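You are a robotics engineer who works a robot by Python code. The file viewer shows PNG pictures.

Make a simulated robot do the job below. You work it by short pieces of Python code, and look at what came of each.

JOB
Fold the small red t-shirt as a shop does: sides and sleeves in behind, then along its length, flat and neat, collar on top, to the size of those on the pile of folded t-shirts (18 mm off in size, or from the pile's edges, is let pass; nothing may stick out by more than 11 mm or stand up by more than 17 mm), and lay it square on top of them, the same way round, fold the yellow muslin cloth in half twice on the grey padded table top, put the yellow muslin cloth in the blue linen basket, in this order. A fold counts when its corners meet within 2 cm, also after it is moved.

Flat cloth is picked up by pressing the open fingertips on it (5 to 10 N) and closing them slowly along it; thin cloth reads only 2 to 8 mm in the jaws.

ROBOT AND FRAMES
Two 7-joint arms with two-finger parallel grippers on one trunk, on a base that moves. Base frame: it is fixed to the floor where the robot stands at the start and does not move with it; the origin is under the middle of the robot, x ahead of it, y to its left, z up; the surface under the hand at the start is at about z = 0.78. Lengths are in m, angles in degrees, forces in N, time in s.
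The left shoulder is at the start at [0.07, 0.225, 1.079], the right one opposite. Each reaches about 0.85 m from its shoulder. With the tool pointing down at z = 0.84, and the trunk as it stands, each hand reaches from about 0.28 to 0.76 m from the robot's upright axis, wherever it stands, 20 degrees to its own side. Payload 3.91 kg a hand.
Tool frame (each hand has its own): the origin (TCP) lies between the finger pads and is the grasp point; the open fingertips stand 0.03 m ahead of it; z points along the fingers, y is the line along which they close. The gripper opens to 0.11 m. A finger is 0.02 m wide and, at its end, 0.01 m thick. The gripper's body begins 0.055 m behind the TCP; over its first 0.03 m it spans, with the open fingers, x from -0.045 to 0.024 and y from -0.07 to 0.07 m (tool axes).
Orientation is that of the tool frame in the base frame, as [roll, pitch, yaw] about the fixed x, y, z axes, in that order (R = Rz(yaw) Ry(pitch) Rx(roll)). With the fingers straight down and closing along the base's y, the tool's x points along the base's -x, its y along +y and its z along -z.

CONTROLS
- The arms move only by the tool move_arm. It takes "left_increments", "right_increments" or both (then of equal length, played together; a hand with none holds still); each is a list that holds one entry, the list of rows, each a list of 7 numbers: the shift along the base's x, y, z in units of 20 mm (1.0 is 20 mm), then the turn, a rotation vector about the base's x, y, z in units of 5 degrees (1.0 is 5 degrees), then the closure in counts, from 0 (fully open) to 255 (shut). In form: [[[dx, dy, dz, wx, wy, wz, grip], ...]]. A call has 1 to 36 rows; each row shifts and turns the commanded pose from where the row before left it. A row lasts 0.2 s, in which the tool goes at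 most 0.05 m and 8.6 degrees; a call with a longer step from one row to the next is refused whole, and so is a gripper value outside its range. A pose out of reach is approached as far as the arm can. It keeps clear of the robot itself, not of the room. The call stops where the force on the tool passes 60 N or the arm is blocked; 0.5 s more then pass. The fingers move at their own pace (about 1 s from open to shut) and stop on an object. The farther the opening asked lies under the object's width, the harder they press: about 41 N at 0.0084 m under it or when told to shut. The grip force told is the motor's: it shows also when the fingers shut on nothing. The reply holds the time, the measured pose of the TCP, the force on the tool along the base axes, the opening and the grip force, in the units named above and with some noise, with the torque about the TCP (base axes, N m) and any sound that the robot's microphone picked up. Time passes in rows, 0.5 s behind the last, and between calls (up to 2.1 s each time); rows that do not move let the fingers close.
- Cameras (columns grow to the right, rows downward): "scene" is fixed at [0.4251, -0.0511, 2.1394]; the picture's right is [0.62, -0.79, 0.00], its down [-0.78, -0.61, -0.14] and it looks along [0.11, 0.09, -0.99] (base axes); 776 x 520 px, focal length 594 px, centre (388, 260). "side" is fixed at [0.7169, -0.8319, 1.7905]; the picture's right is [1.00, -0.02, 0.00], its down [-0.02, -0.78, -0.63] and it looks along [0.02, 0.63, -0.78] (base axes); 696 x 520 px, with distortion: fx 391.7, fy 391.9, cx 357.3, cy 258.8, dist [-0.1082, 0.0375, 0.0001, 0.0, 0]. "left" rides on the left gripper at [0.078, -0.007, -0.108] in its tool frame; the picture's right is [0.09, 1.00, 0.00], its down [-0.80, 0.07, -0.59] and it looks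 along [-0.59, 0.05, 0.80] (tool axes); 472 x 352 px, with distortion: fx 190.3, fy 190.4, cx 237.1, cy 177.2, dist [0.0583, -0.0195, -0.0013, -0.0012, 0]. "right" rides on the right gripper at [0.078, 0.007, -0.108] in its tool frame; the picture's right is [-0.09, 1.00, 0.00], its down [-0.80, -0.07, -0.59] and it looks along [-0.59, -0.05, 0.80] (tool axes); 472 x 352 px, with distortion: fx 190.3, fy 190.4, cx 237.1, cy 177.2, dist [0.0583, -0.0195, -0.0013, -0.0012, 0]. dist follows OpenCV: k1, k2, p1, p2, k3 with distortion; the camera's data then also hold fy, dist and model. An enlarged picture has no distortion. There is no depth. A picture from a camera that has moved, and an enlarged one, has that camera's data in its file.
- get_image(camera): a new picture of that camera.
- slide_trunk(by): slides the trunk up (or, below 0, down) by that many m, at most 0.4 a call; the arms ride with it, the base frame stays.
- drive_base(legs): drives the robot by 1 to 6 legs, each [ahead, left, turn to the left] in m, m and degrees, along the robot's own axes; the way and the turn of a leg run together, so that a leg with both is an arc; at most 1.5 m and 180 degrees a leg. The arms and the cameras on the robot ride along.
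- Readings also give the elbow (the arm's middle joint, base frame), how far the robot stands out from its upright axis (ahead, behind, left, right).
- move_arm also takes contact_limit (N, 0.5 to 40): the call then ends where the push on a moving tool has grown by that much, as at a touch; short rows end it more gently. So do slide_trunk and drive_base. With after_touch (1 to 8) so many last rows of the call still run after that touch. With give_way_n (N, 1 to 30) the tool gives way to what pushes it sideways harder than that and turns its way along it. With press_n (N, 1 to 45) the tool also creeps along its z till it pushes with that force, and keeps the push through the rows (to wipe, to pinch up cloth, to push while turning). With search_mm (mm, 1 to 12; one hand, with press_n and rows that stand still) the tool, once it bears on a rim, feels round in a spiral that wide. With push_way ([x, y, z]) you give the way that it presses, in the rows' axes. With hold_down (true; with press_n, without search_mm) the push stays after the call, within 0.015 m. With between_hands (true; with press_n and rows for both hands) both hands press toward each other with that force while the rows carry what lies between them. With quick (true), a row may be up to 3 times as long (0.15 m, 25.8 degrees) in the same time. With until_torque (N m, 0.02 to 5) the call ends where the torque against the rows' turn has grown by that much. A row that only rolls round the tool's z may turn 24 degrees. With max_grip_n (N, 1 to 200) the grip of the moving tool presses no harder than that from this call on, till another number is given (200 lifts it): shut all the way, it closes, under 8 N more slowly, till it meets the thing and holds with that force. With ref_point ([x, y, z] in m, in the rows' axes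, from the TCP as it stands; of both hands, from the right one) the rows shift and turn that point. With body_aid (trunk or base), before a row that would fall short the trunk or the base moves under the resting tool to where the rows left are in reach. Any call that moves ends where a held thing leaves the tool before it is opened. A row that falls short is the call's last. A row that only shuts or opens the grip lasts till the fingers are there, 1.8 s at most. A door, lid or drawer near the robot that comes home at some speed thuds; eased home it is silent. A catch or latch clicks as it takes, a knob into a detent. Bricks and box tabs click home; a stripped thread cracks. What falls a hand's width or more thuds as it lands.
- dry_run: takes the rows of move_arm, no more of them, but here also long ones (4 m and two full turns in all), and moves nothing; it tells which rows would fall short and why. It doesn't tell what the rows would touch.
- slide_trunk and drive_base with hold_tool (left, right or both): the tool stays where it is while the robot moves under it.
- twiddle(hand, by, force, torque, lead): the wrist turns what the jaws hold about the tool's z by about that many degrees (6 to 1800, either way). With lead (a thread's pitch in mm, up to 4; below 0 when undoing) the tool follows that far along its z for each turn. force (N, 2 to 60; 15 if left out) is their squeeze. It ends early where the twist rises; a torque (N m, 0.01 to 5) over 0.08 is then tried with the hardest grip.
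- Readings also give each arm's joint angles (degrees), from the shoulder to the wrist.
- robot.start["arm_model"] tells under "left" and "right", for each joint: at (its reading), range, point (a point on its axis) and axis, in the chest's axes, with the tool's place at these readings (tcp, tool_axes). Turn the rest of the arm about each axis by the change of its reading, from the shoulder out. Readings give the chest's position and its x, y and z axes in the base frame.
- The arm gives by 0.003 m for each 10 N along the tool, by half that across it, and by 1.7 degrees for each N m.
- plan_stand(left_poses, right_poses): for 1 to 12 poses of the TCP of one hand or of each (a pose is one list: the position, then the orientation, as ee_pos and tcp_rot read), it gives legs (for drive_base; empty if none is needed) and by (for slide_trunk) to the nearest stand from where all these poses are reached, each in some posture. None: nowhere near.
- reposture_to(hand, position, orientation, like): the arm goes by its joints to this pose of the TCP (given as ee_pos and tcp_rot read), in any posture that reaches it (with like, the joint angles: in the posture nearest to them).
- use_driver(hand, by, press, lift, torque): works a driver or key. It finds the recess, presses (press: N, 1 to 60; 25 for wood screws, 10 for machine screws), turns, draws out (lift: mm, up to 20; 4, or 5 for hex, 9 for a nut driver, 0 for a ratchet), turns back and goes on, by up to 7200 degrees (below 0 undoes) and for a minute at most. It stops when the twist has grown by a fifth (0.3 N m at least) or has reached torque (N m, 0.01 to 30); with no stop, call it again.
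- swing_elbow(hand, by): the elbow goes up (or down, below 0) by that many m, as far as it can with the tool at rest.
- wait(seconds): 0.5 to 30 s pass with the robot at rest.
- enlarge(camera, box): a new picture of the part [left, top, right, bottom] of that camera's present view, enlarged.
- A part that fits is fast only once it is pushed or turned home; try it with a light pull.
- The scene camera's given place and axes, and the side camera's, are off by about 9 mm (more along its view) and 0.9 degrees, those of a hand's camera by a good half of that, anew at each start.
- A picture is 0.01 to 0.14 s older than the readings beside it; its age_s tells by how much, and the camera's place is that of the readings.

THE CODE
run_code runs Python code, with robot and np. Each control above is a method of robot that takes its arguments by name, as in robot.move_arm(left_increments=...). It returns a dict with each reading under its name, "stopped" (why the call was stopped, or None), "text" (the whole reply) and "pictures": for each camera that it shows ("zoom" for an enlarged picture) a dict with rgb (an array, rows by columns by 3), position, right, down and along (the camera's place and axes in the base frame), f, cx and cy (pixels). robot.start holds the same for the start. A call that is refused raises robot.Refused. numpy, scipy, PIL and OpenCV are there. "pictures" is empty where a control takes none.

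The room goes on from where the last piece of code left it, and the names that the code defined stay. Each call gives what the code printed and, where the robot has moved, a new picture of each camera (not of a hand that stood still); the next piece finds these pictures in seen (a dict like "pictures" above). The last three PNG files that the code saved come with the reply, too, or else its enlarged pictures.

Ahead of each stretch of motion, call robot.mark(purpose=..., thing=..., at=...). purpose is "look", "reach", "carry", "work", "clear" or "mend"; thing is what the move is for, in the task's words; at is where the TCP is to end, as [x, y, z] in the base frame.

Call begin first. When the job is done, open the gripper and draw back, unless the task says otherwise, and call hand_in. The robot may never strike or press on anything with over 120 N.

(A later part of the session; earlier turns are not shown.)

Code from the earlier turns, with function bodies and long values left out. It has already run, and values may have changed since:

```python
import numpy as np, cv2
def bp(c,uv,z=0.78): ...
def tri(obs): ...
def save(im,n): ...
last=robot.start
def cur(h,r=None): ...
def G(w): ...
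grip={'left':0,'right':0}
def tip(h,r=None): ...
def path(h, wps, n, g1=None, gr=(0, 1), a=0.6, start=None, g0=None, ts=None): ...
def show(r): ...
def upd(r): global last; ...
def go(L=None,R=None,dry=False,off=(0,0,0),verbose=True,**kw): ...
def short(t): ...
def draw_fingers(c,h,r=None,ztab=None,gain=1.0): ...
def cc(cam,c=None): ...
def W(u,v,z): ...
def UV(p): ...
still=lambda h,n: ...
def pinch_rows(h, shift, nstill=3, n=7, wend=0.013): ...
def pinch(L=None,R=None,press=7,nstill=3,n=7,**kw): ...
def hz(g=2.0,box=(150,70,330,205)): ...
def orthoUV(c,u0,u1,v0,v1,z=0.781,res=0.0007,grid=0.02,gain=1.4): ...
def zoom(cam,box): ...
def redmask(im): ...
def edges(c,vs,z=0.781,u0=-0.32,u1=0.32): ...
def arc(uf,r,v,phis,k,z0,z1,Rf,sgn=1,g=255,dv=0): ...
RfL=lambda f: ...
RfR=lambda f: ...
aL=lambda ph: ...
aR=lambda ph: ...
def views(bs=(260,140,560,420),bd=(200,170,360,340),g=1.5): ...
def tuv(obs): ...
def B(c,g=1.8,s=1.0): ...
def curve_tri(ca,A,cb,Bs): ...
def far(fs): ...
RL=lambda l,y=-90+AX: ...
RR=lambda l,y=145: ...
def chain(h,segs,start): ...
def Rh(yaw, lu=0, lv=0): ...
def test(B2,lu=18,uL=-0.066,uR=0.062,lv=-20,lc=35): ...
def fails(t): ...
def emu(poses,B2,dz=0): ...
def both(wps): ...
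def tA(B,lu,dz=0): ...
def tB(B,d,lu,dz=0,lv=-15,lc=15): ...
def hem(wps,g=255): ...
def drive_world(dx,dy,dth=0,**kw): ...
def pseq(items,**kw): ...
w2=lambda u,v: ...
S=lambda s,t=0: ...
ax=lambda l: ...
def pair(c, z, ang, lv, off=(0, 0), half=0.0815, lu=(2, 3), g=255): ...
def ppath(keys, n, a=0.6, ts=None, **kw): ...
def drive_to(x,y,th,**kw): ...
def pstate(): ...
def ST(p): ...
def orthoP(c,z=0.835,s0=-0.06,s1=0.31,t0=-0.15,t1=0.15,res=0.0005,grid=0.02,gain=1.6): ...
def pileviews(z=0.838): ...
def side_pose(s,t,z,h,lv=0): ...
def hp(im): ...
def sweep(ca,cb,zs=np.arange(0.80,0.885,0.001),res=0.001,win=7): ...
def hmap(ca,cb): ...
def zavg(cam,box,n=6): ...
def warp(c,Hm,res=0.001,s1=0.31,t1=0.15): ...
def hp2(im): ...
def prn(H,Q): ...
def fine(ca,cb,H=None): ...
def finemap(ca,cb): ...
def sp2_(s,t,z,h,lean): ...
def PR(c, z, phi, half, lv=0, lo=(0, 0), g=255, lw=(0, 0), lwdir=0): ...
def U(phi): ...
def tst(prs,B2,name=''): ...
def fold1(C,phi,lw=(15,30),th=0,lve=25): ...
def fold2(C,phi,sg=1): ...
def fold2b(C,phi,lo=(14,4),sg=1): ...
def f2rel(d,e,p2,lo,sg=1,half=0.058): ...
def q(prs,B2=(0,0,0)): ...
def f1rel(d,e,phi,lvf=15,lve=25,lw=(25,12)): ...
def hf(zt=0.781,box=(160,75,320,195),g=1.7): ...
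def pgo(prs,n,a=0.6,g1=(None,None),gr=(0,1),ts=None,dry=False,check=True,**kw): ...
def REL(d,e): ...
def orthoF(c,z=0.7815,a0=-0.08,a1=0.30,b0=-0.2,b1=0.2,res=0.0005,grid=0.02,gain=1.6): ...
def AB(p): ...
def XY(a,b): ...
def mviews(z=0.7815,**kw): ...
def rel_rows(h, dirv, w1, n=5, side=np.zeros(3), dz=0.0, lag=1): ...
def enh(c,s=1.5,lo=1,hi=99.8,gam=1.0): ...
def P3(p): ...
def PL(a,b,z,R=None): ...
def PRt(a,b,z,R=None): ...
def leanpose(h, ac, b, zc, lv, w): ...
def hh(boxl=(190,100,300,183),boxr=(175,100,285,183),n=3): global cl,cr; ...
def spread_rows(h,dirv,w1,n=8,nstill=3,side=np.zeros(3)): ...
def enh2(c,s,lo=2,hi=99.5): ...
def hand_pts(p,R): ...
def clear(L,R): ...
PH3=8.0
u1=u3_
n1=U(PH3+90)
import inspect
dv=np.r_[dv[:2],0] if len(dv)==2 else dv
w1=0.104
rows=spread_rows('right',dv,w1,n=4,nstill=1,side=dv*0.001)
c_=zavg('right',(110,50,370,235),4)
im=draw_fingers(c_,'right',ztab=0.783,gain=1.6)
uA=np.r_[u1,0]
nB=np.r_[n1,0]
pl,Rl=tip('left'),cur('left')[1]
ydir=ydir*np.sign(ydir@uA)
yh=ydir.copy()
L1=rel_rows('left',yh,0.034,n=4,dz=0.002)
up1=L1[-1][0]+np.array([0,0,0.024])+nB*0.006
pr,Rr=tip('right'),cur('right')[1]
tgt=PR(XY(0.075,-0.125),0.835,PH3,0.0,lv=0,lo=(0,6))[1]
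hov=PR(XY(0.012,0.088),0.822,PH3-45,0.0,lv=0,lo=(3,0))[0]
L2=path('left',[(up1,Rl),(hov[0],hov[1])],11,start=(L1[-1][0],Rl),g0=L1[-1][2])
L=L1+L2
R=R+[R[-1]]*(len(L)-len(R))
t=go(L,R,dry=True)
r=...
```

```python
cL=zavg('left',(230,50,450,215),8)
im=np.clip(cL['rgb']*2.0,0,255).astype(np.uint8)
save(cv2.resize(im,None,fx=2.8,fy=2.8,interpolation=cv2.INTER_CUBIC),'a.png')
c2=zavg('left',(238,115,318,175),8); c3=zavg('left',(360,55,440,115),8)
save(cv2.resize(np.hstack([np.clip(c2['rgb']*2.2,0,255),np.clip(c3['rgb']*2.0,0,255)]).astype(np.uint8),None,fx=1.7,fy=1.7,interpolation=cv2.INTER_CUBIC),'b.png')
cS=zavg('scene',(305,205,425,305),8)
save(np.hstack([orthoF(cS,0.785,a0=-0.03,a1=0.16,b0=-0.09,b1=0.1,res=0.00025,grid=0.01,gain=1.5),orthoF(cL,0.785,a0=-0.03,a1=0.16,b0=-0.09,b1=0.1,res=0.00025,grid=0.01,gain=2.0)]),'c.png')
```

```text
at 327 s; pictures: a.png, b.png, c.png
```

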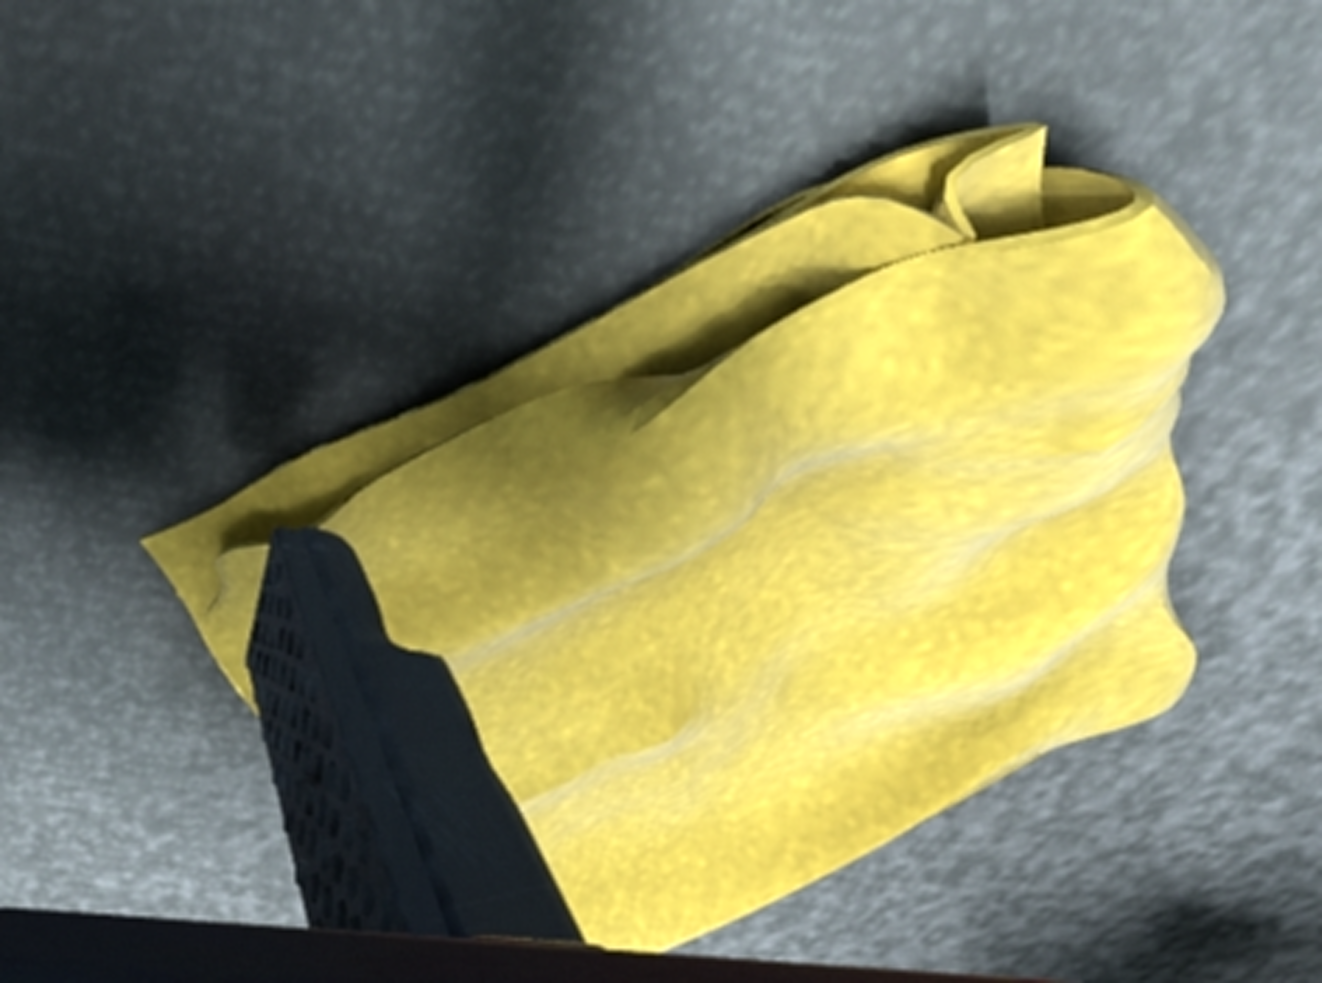

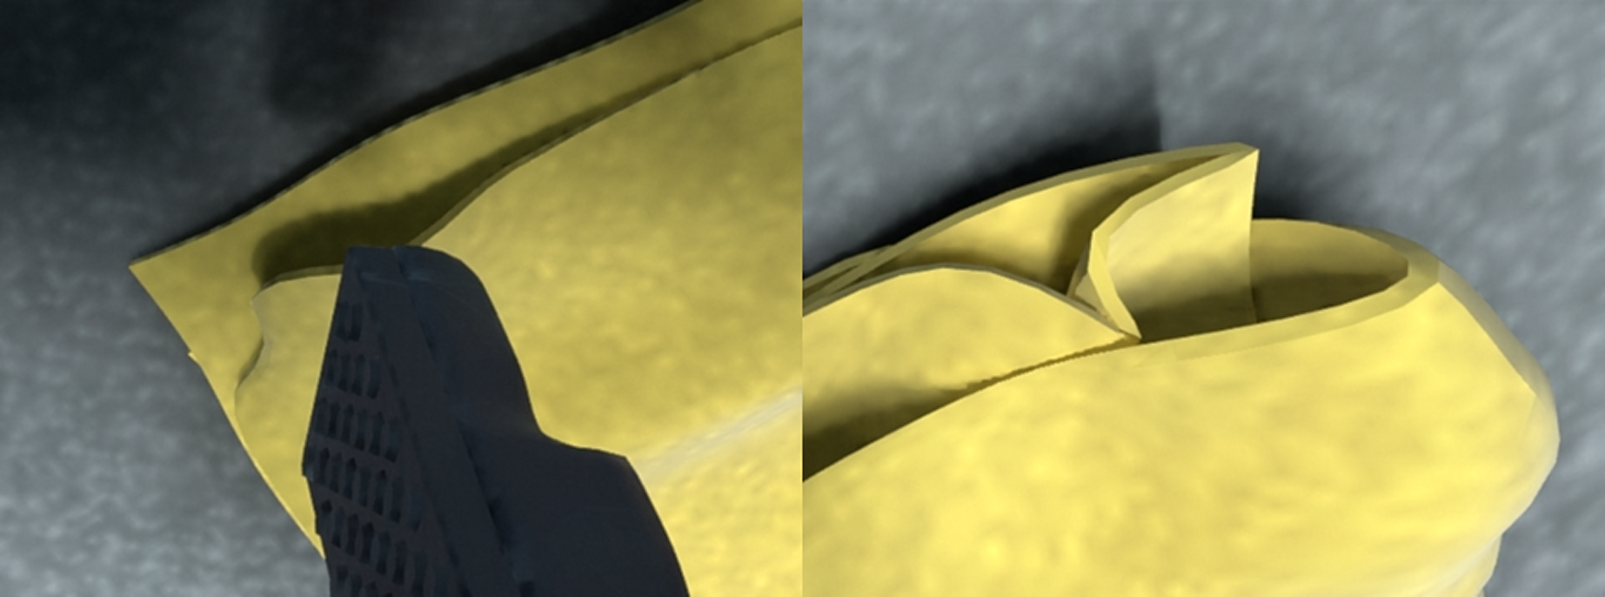

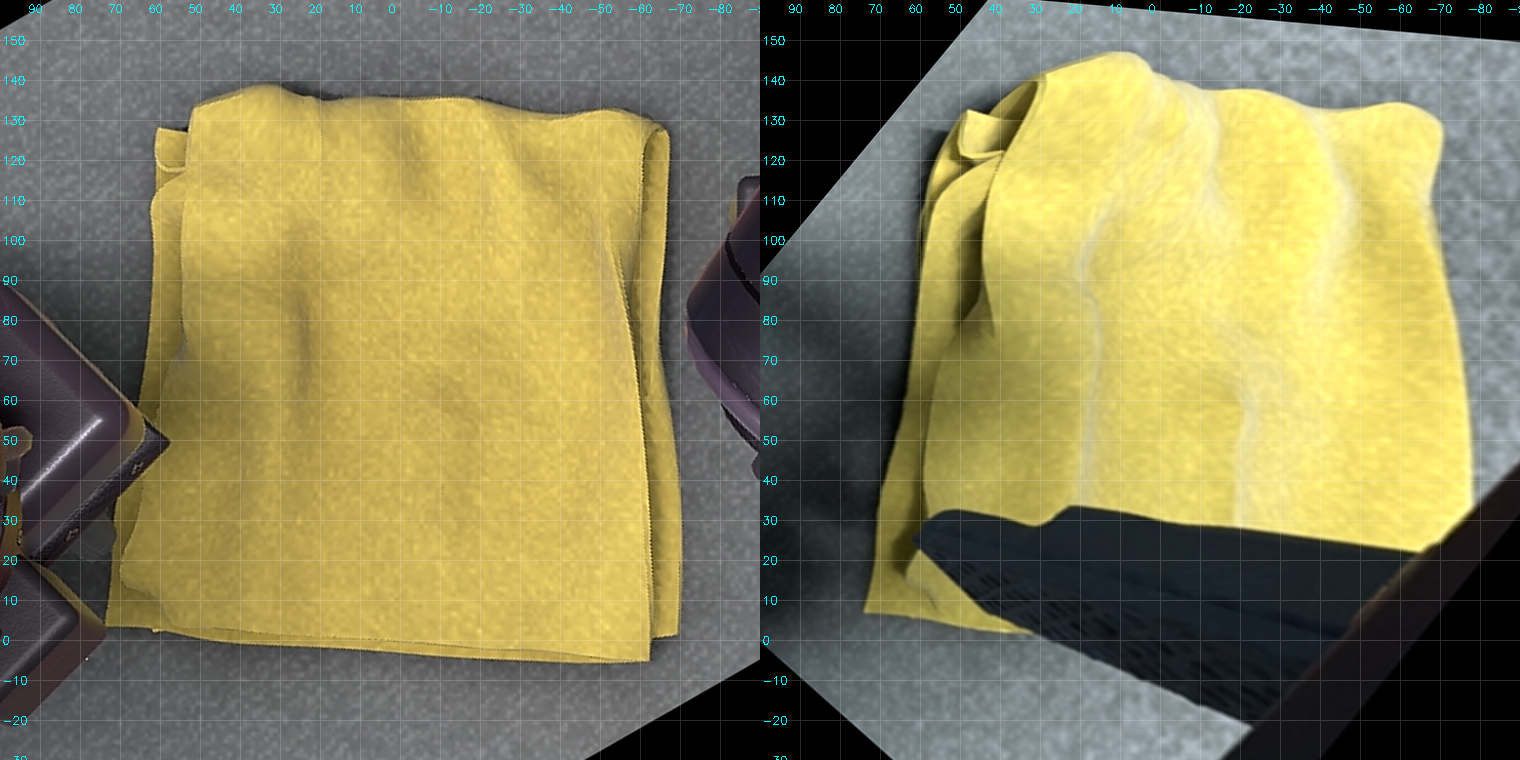

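```python
c=XY(0.012,-0.0575)
for phi,lv in ((PH3-90,-3.3),(PH3+90,3.3)):
    # outer finger (toward -b) must be the lower one
    pR=PR(c,0.797,phi,0.0,lv=lv)[1]
    Rm=pR[1]; y=Rm.apply([0,1,0]); y=y*np.sign(y@nB)
    R=path('right',[(pR[0]+[0,0,0.02]-nB*0.012+uA*0.01,Rm),(pR[0],Rm)],14,g1=G(0.032),ts=[0.8,1])
    try:
        t=go(R=R,dry=True); print(phi,Rm.as_euler('xyz',degrees=True).round(1),'dz toward +b',y[2].round(3),short(t),fails(t),clear([(tip('left'),cur('left')[1])]*len(R),R))
    except Exception as e: print(phi,e)
print(last["right joints allow a turn about the tool's z of"], last['right_joint angles'])
```

```text
-82.0 [ 176.7    0.  -172. ] dz toward +b 0.058 OK {} 0.020340618841645966
98.0 [-176.7   -0.     8. ] dz toward +b 0.058 OK {} 0.021175348598722284
[120.0, -240.0] [114.8, 30.0, -117.8, 89.3, -70.2, 24.3, 55.8]
at 327 s; pictures: scene, side
```

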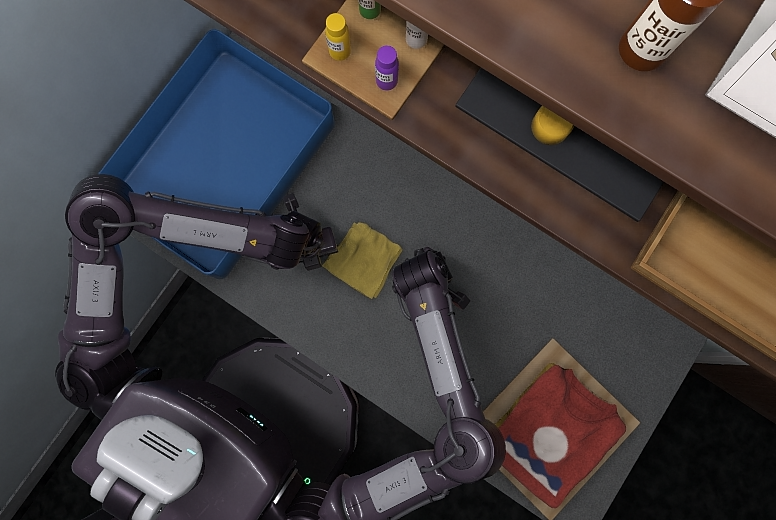

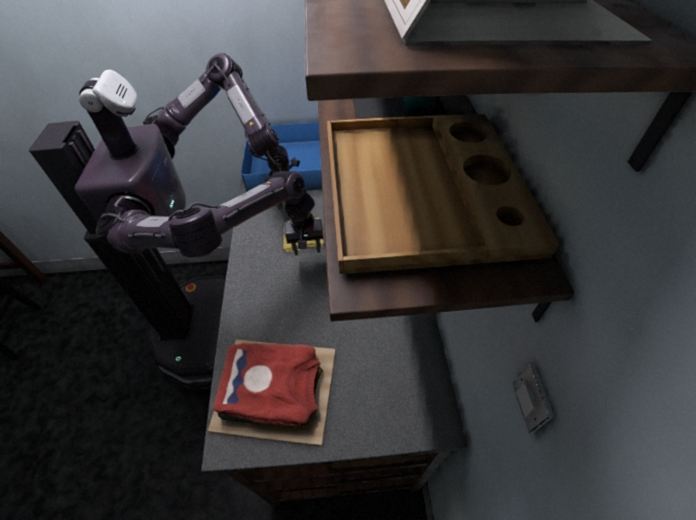

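```python
pR=PR(XY(0.013,-0.0585),0.797,PH3-90,0.0,lv=-3.3)[1]; Rm=pR[1]
R=path('right',[(pR[0]+[0,0,0.018]-nB*0.016+uA*0.008,Rm),(pR[0],Rm)],16,g1=G(0.032),ts=[0.8,1],a=0.4)
t=go(R=R,dry=True); print(short(t),fails(t),clear([(tip('left'),cur('left')[1])]*len(R),R))
if not fails(t):
    robot.mark(purpose='mend',thing='yellow muslin cloth',at=[float(v) for v in pR[0]+[0,0,0.03]])
    r=go(R=R); print(P3(tip('right')))
    c_=zavg('right',(170,90,310,195),6); im=draw_fingers(c_,'right',ztab=0.781,gain=1.6)
    save(cv2.resize(im,None,fx=2.4,fy=2.4,interpolation=cv2.INTER_CUBIC),'hz.png')
    save(orthoF(c_,0.782,a0=-0.03,a1=0.08,b0=-0.11,b1=0.0,res=0.00015,grid=0.01,gain=1.6),'c.png')
```

```text
OK {} 0.02082119114106127
t 330.1 stopped None
  left tip [0.4884 0.1873 0.8218] rot [179.9, 3.2, 53.4] F [0.9, -1.0, -2.0] w 0.0339 gf 0.0 q [124.8, 18.8, -126.4, 103.6, -56.9, 28.5, 41.0]
  right tip [0.5102 0.0433 0.797 ] rot [176.9, -0.2, -172.3] F [2.4, 0.0, 0.5] w 0.0324 gf 0.1 q [108.2, 26.1, -110.1, 100.5, -72.3, 14.7, 161.3]
  base [0.033, 0.0796, 5.0] chest [0.0381, 0.0794, 1.0768]
[ 0.0129 -0.0574  0.797 ]
at 330 s; pictures: scene, right, side, hz.png, c.png
```

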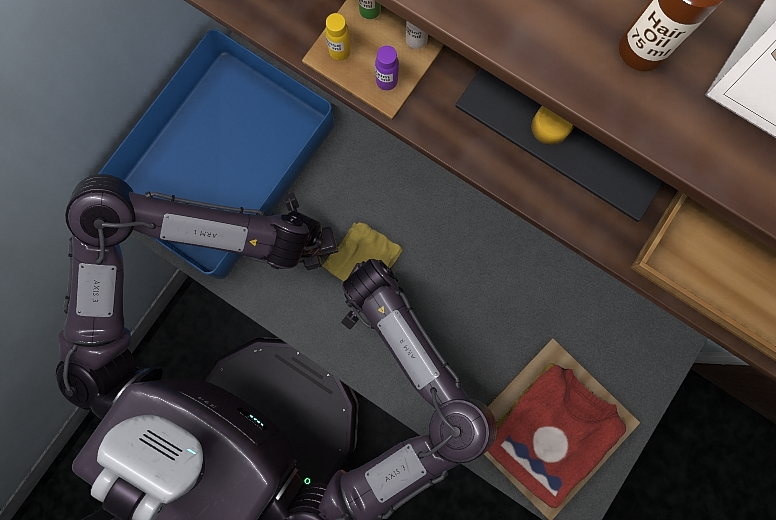

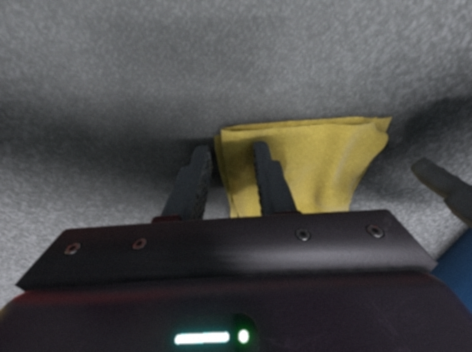

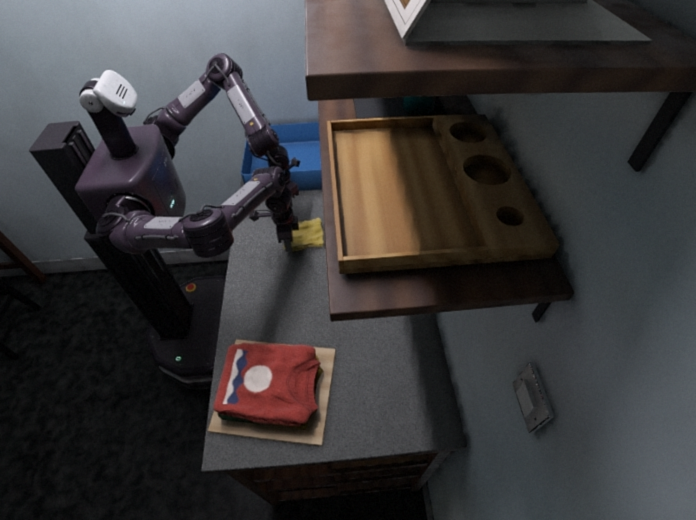

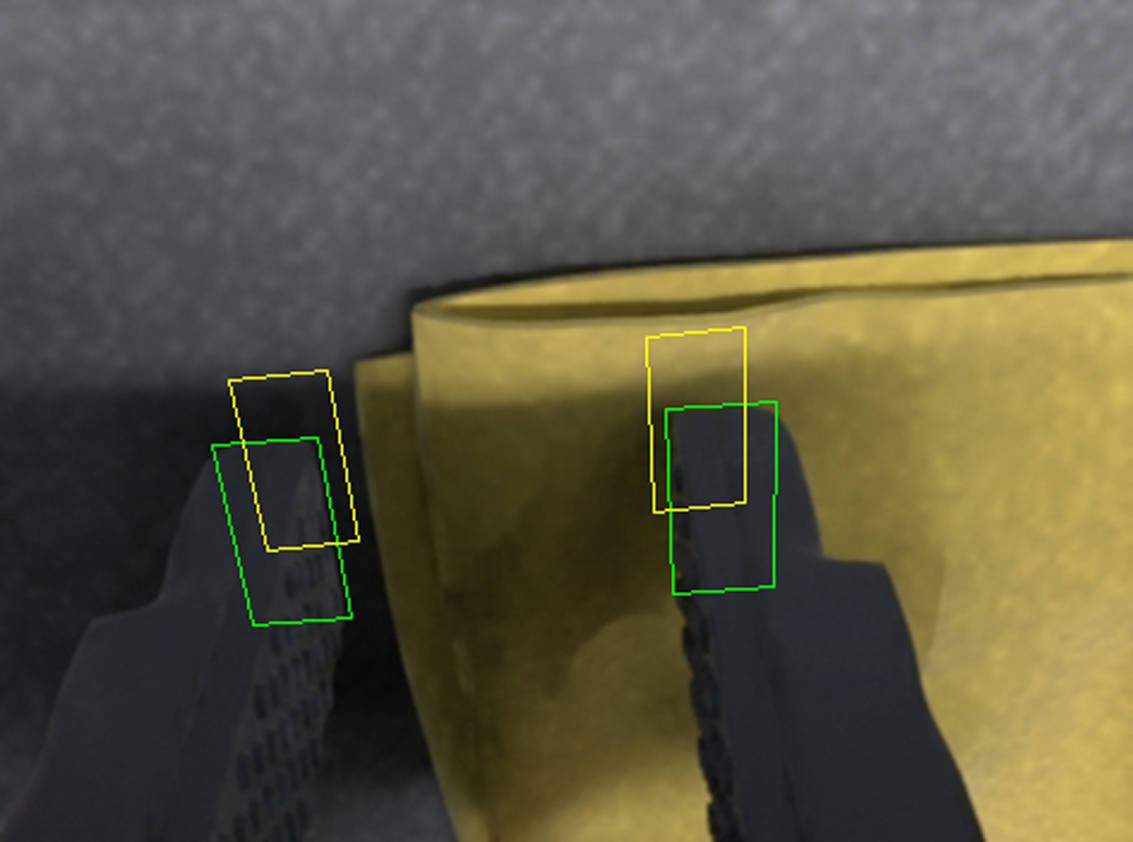

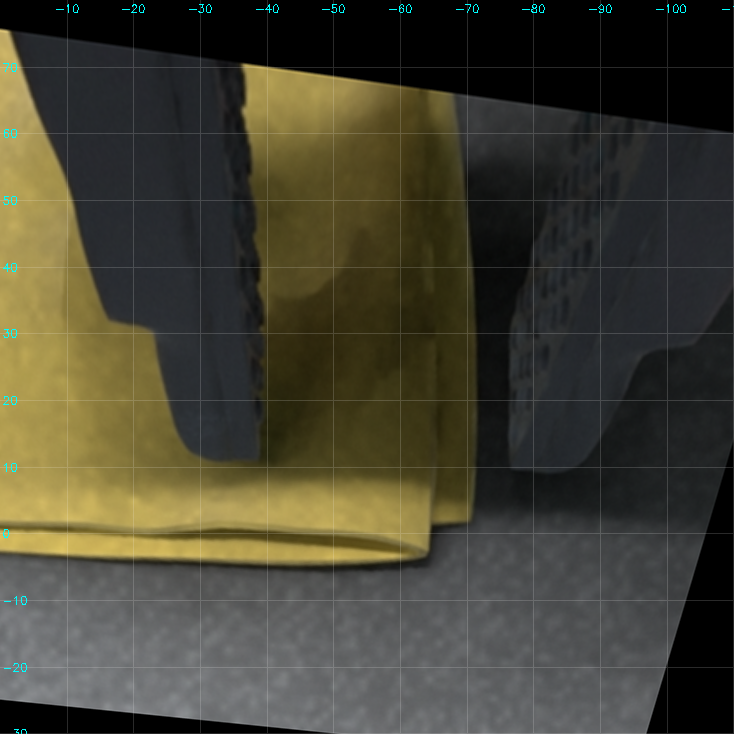

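```python
w1=0.024
rows=spread_rows('right',nB,w1,n=3,nstill=6)   # closing: hand moves toward the outer (still) finger
rows[0][0][:3]=[float(v) for v in (nB*0.0018+[0,0,-0.003])/0.02]
print(np.round(rows[0],3))
robot.mark(purpose='mend',thing='yellow muslin cloth',at=[float(v) for v in tip('right')-nB*0.002+[0,0,0.016]])
r=upd(robot.move_arm(right_increments=rows,press_n=4.5,push_way=[0,0,-1])); grip['right']=G(w1); show(r)
print(P3(tip('right')), r['right_ft_torque'])
c_=zavg('right',(190,80,410,245),6); im=draw_fingers(c_,'right',ztab=0.781,gain=1.6)
save(cv2.resize(im,None,fx=2.8,fy=2.8,interpolation=cv2.INTER_CUBIC),'hz.png')
c2b=zavg('left',(238,115,318,175),8)
save(cv2.resize(np.hstack([np.clip(c2['rgb']*2.2,0,255),np.clip(c2b['rgb']*2.2,0,255)]).astype(np.uint8),None,fx=1.7,fy=1.7,interpolation=cv2.INTER_CUBIC),'b.png')
```

```text
[[ -0.013   0.089  -0.15    0.      0.      0.    181.   ]
 [ -0.      0.     -0.      0.      0.      0.    181.   ]
 [  0.     -0.      0.      0.      0.      0.    181.   ]
 [  0.     -0.      0.      0.      0.      0.    181.   ]
 [  0.     -0.      0.      0.      0.      0.    181.   ]
 [  0.     -0.      0.      0.      0.      0.    181.   ]
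 [  0.     -0.      0.      0.      0.      0.    186.   ]
 [  0.01   -0.069   0.      0.      0.      0.    193.   ]
 [  0.01   -0.069   0.      0.      0.      0.    199.   ]
 [  0.01   -0.069   0.      0.      0.      0.    199.   ]
 [  0.     -0.      0.      0.      0.      0.    199.   ]]
t 332.6 stopped None
  left tip [0.4881 0.1868 0.8215] rot [179.9, 3.2, 53.4] F [1.8, -0.9, -2.0] w 0.0339 gf 0.1 q [124.7, 18.7, -126.4, 103.5, -56.8, 28.5, 41.1]
  right tip [0.5106 0.0426 0.7834] rot [176.6, 0.1, -172.3] F [2.0, 4.0, 4.9] w 0.0238 gf 1.7 q [106.5, 26.5, -110.7, 100.4, -71.0, 13.0, 160.8]
  base [0.033, 0.0797, 5.0] chest [0.0375, 0.0796, 1.0769]
[ 0.0132 -0.0582  0.7834] [-0.33, 0.38, -0.05]
at 333 s; pictures: scene, right, side, hz.png, b.png
```

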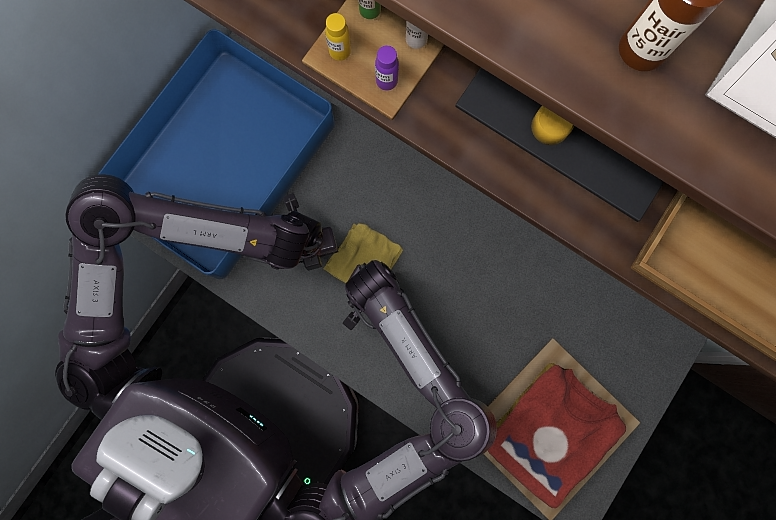

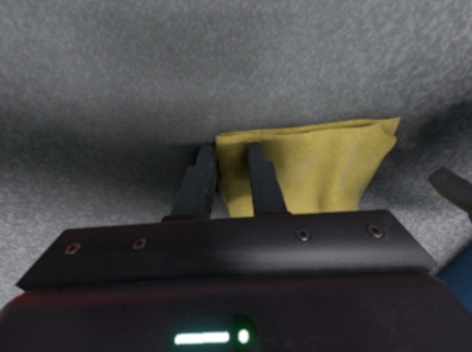

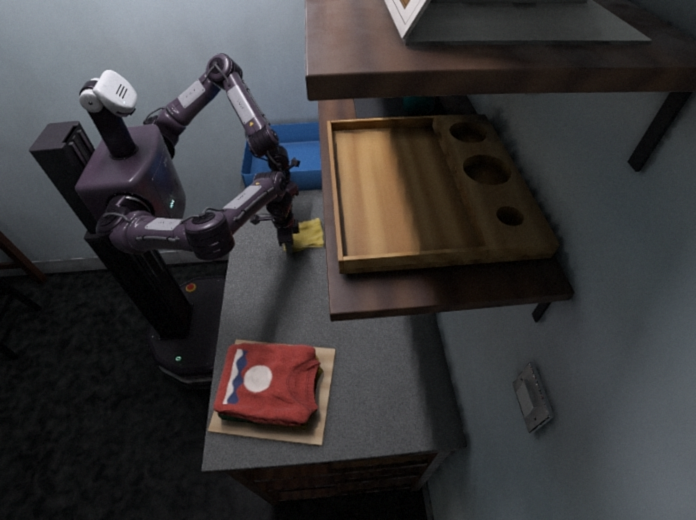

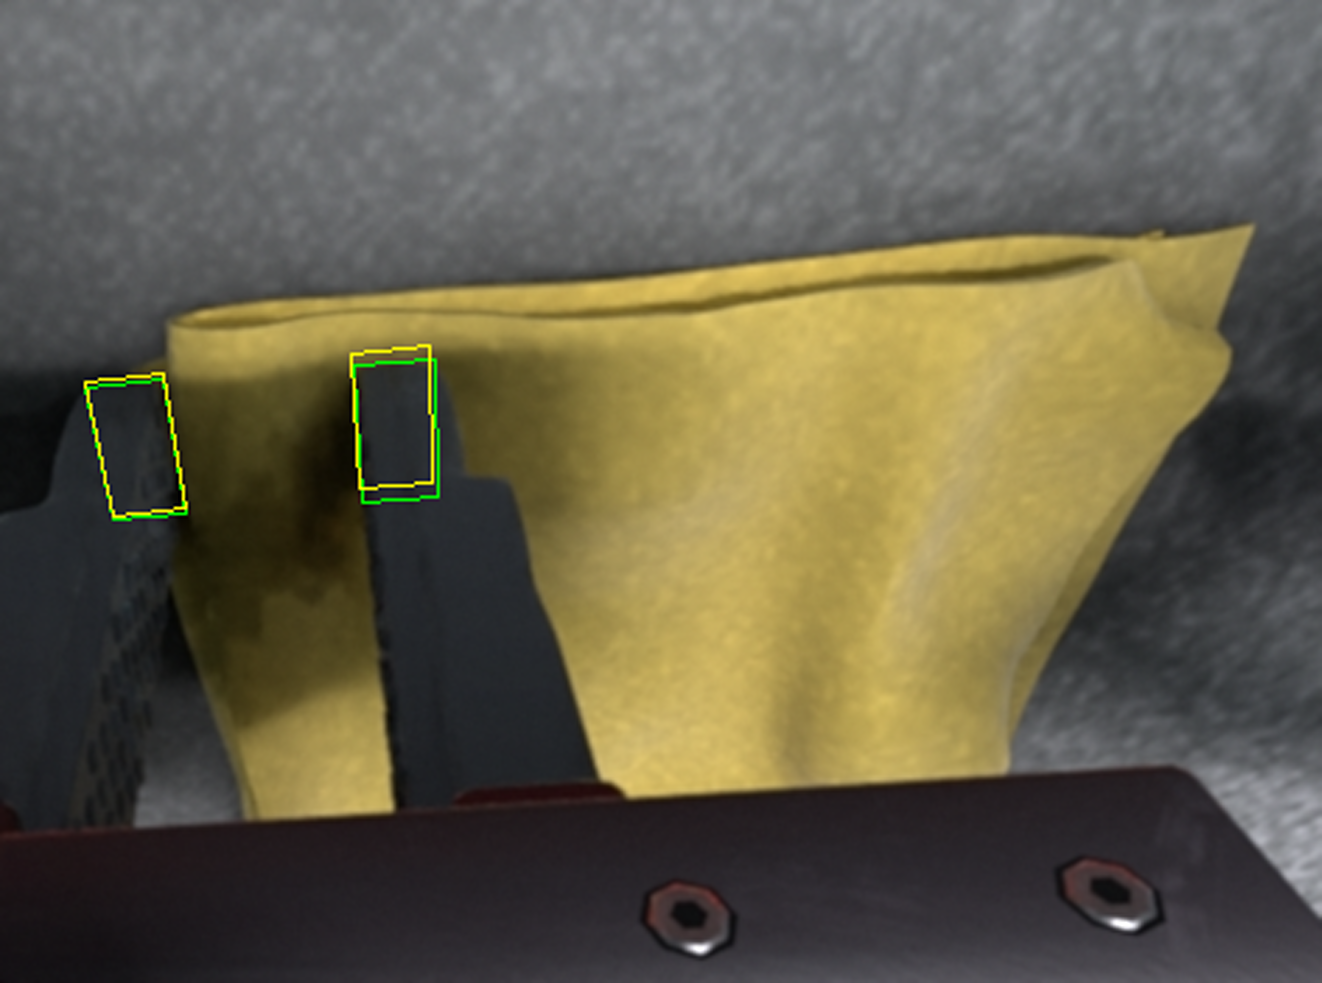

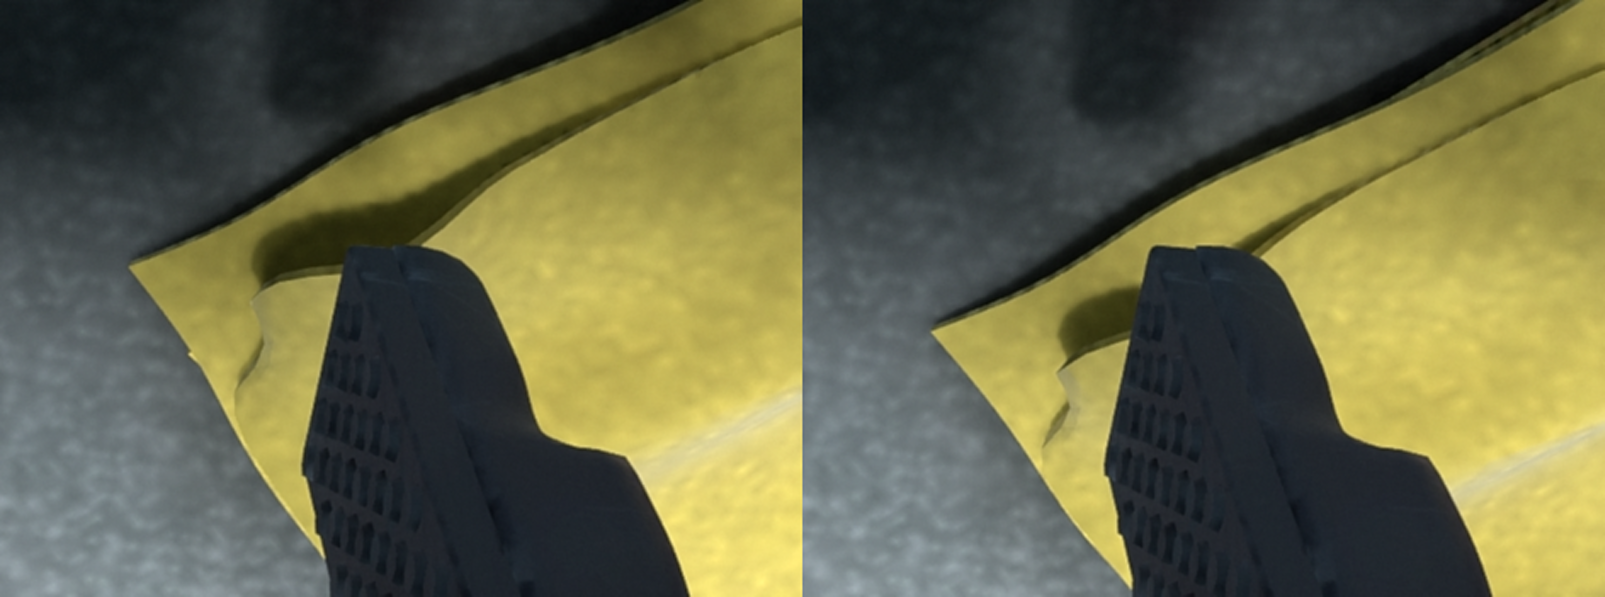

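```python
cr=zavg('right',(355,100,415,145),10)
im=np.clip(cr['rgb']*1.6,0,255).astype(np.uint8)
save(cv2.resize(im,None,fx=2.5,fy=2.5,interpolation=cv2.INTER_CUBIC),'a.png')
cS=zavg('scene',(305,225,365,285),8)
kw=dict(a0=-0.02,a1=0.05,b0=0.02,b1=0.09,res=0.00013,grid=0.01)
save(np.hstack([orthoF(cS,0.783,gain=1.6,**kw),orthoF(cr,0.783,gain=1.6,**kw),orthoF(c2b,0.783,gain=2.2,**kw)]),'c.png')
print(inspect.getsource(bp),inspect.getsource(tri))
```

```text
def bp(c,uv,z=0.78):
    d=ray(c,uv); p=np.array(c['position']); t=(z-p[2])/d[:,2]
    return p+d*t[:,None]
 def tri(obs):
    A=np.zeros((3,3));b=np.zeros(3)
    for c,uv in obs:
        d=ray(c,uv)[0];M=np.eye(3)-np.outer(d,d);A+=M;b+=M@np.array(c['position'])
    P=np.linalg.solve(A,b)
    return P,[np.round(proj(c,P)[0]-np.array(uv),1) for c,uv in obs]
at 333 s; pictures: a.png, c.png
```

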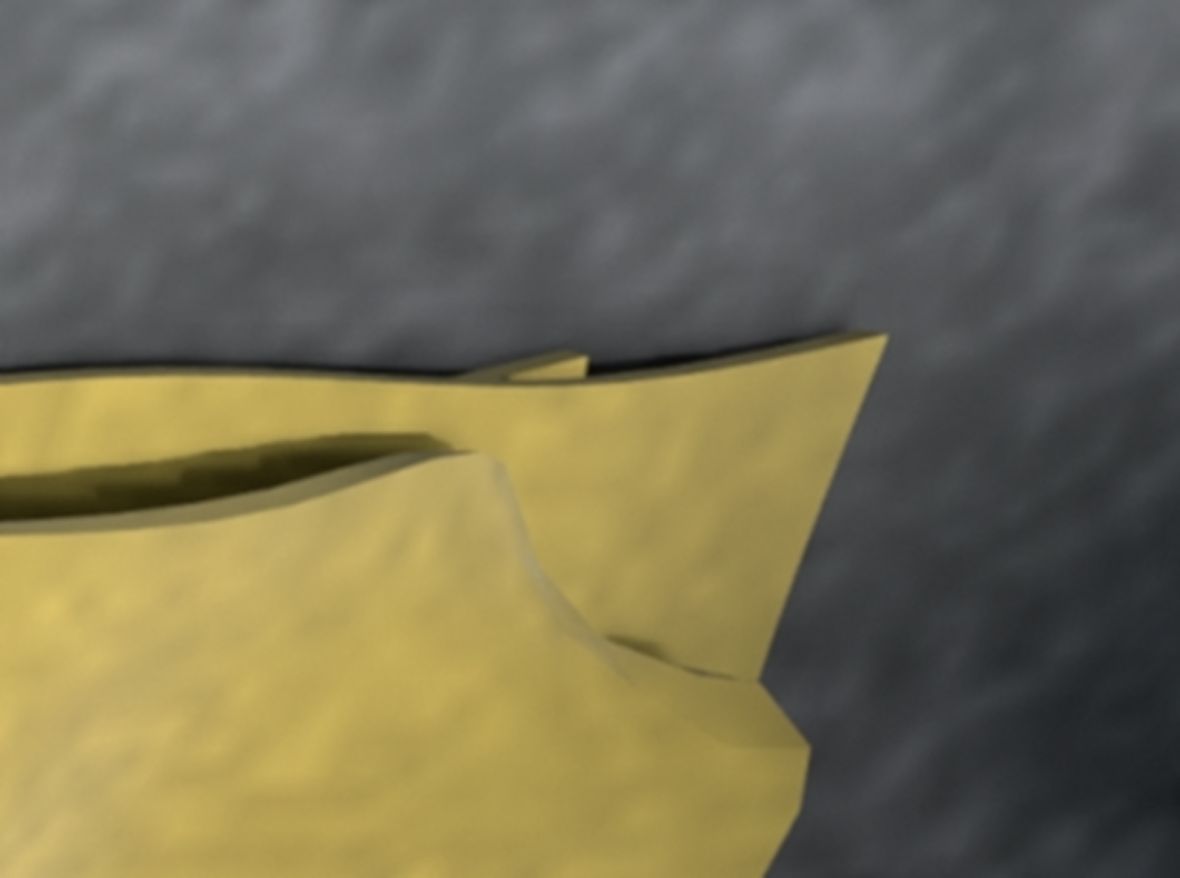

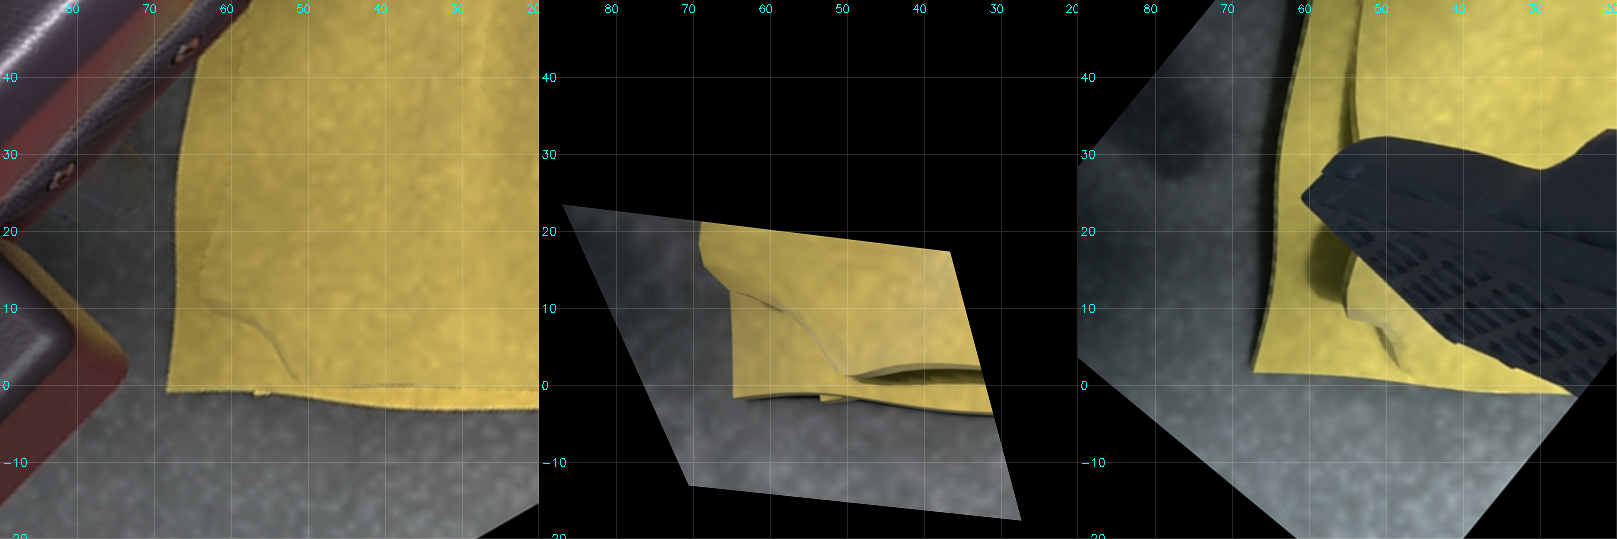

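```python
cS2=zavg('scene',(305,205,425,305),8); cL2=zavg('left',(230,50,450,215),8)
kw=dict(a0=-0.03,a1=0.16,b0=-0.09,b1=0.1,res=0.00025,grid=0.01)
save(np.hstack([orthoF(cS2,0.785,gain=1.5,**kw),orthoF(cL2,0.785,gain=2.0,**kw)]),'c.png')
save(cv2.resize(np.clip(cL2['rgb']*2.0,0,255).astype(np.uint8),None,fx=2.8,fy=2.8,interpolation=cv2.INTER_CUBIC),'a.png')
c_=zavg('right',(190,110,290,220),8); print(c_['rgb'].shape)
save(np.hstack([cv2.resize(np.clip(c_['rgb']*2.4,0,255).astype(np.uint8),(667,733),interpolation=cv2.INTER_CUBIC),orthoF(c_,0.782,a0=-0.03,a1=0.08,b0=-0.11,b1=0.0,res=0.00015,grid=0.01,gain=2.4)[:733]]),'b.png')
```

```text
(351, 472, 3)
at 333 s; pictures: c.png, a.png, b.png
```

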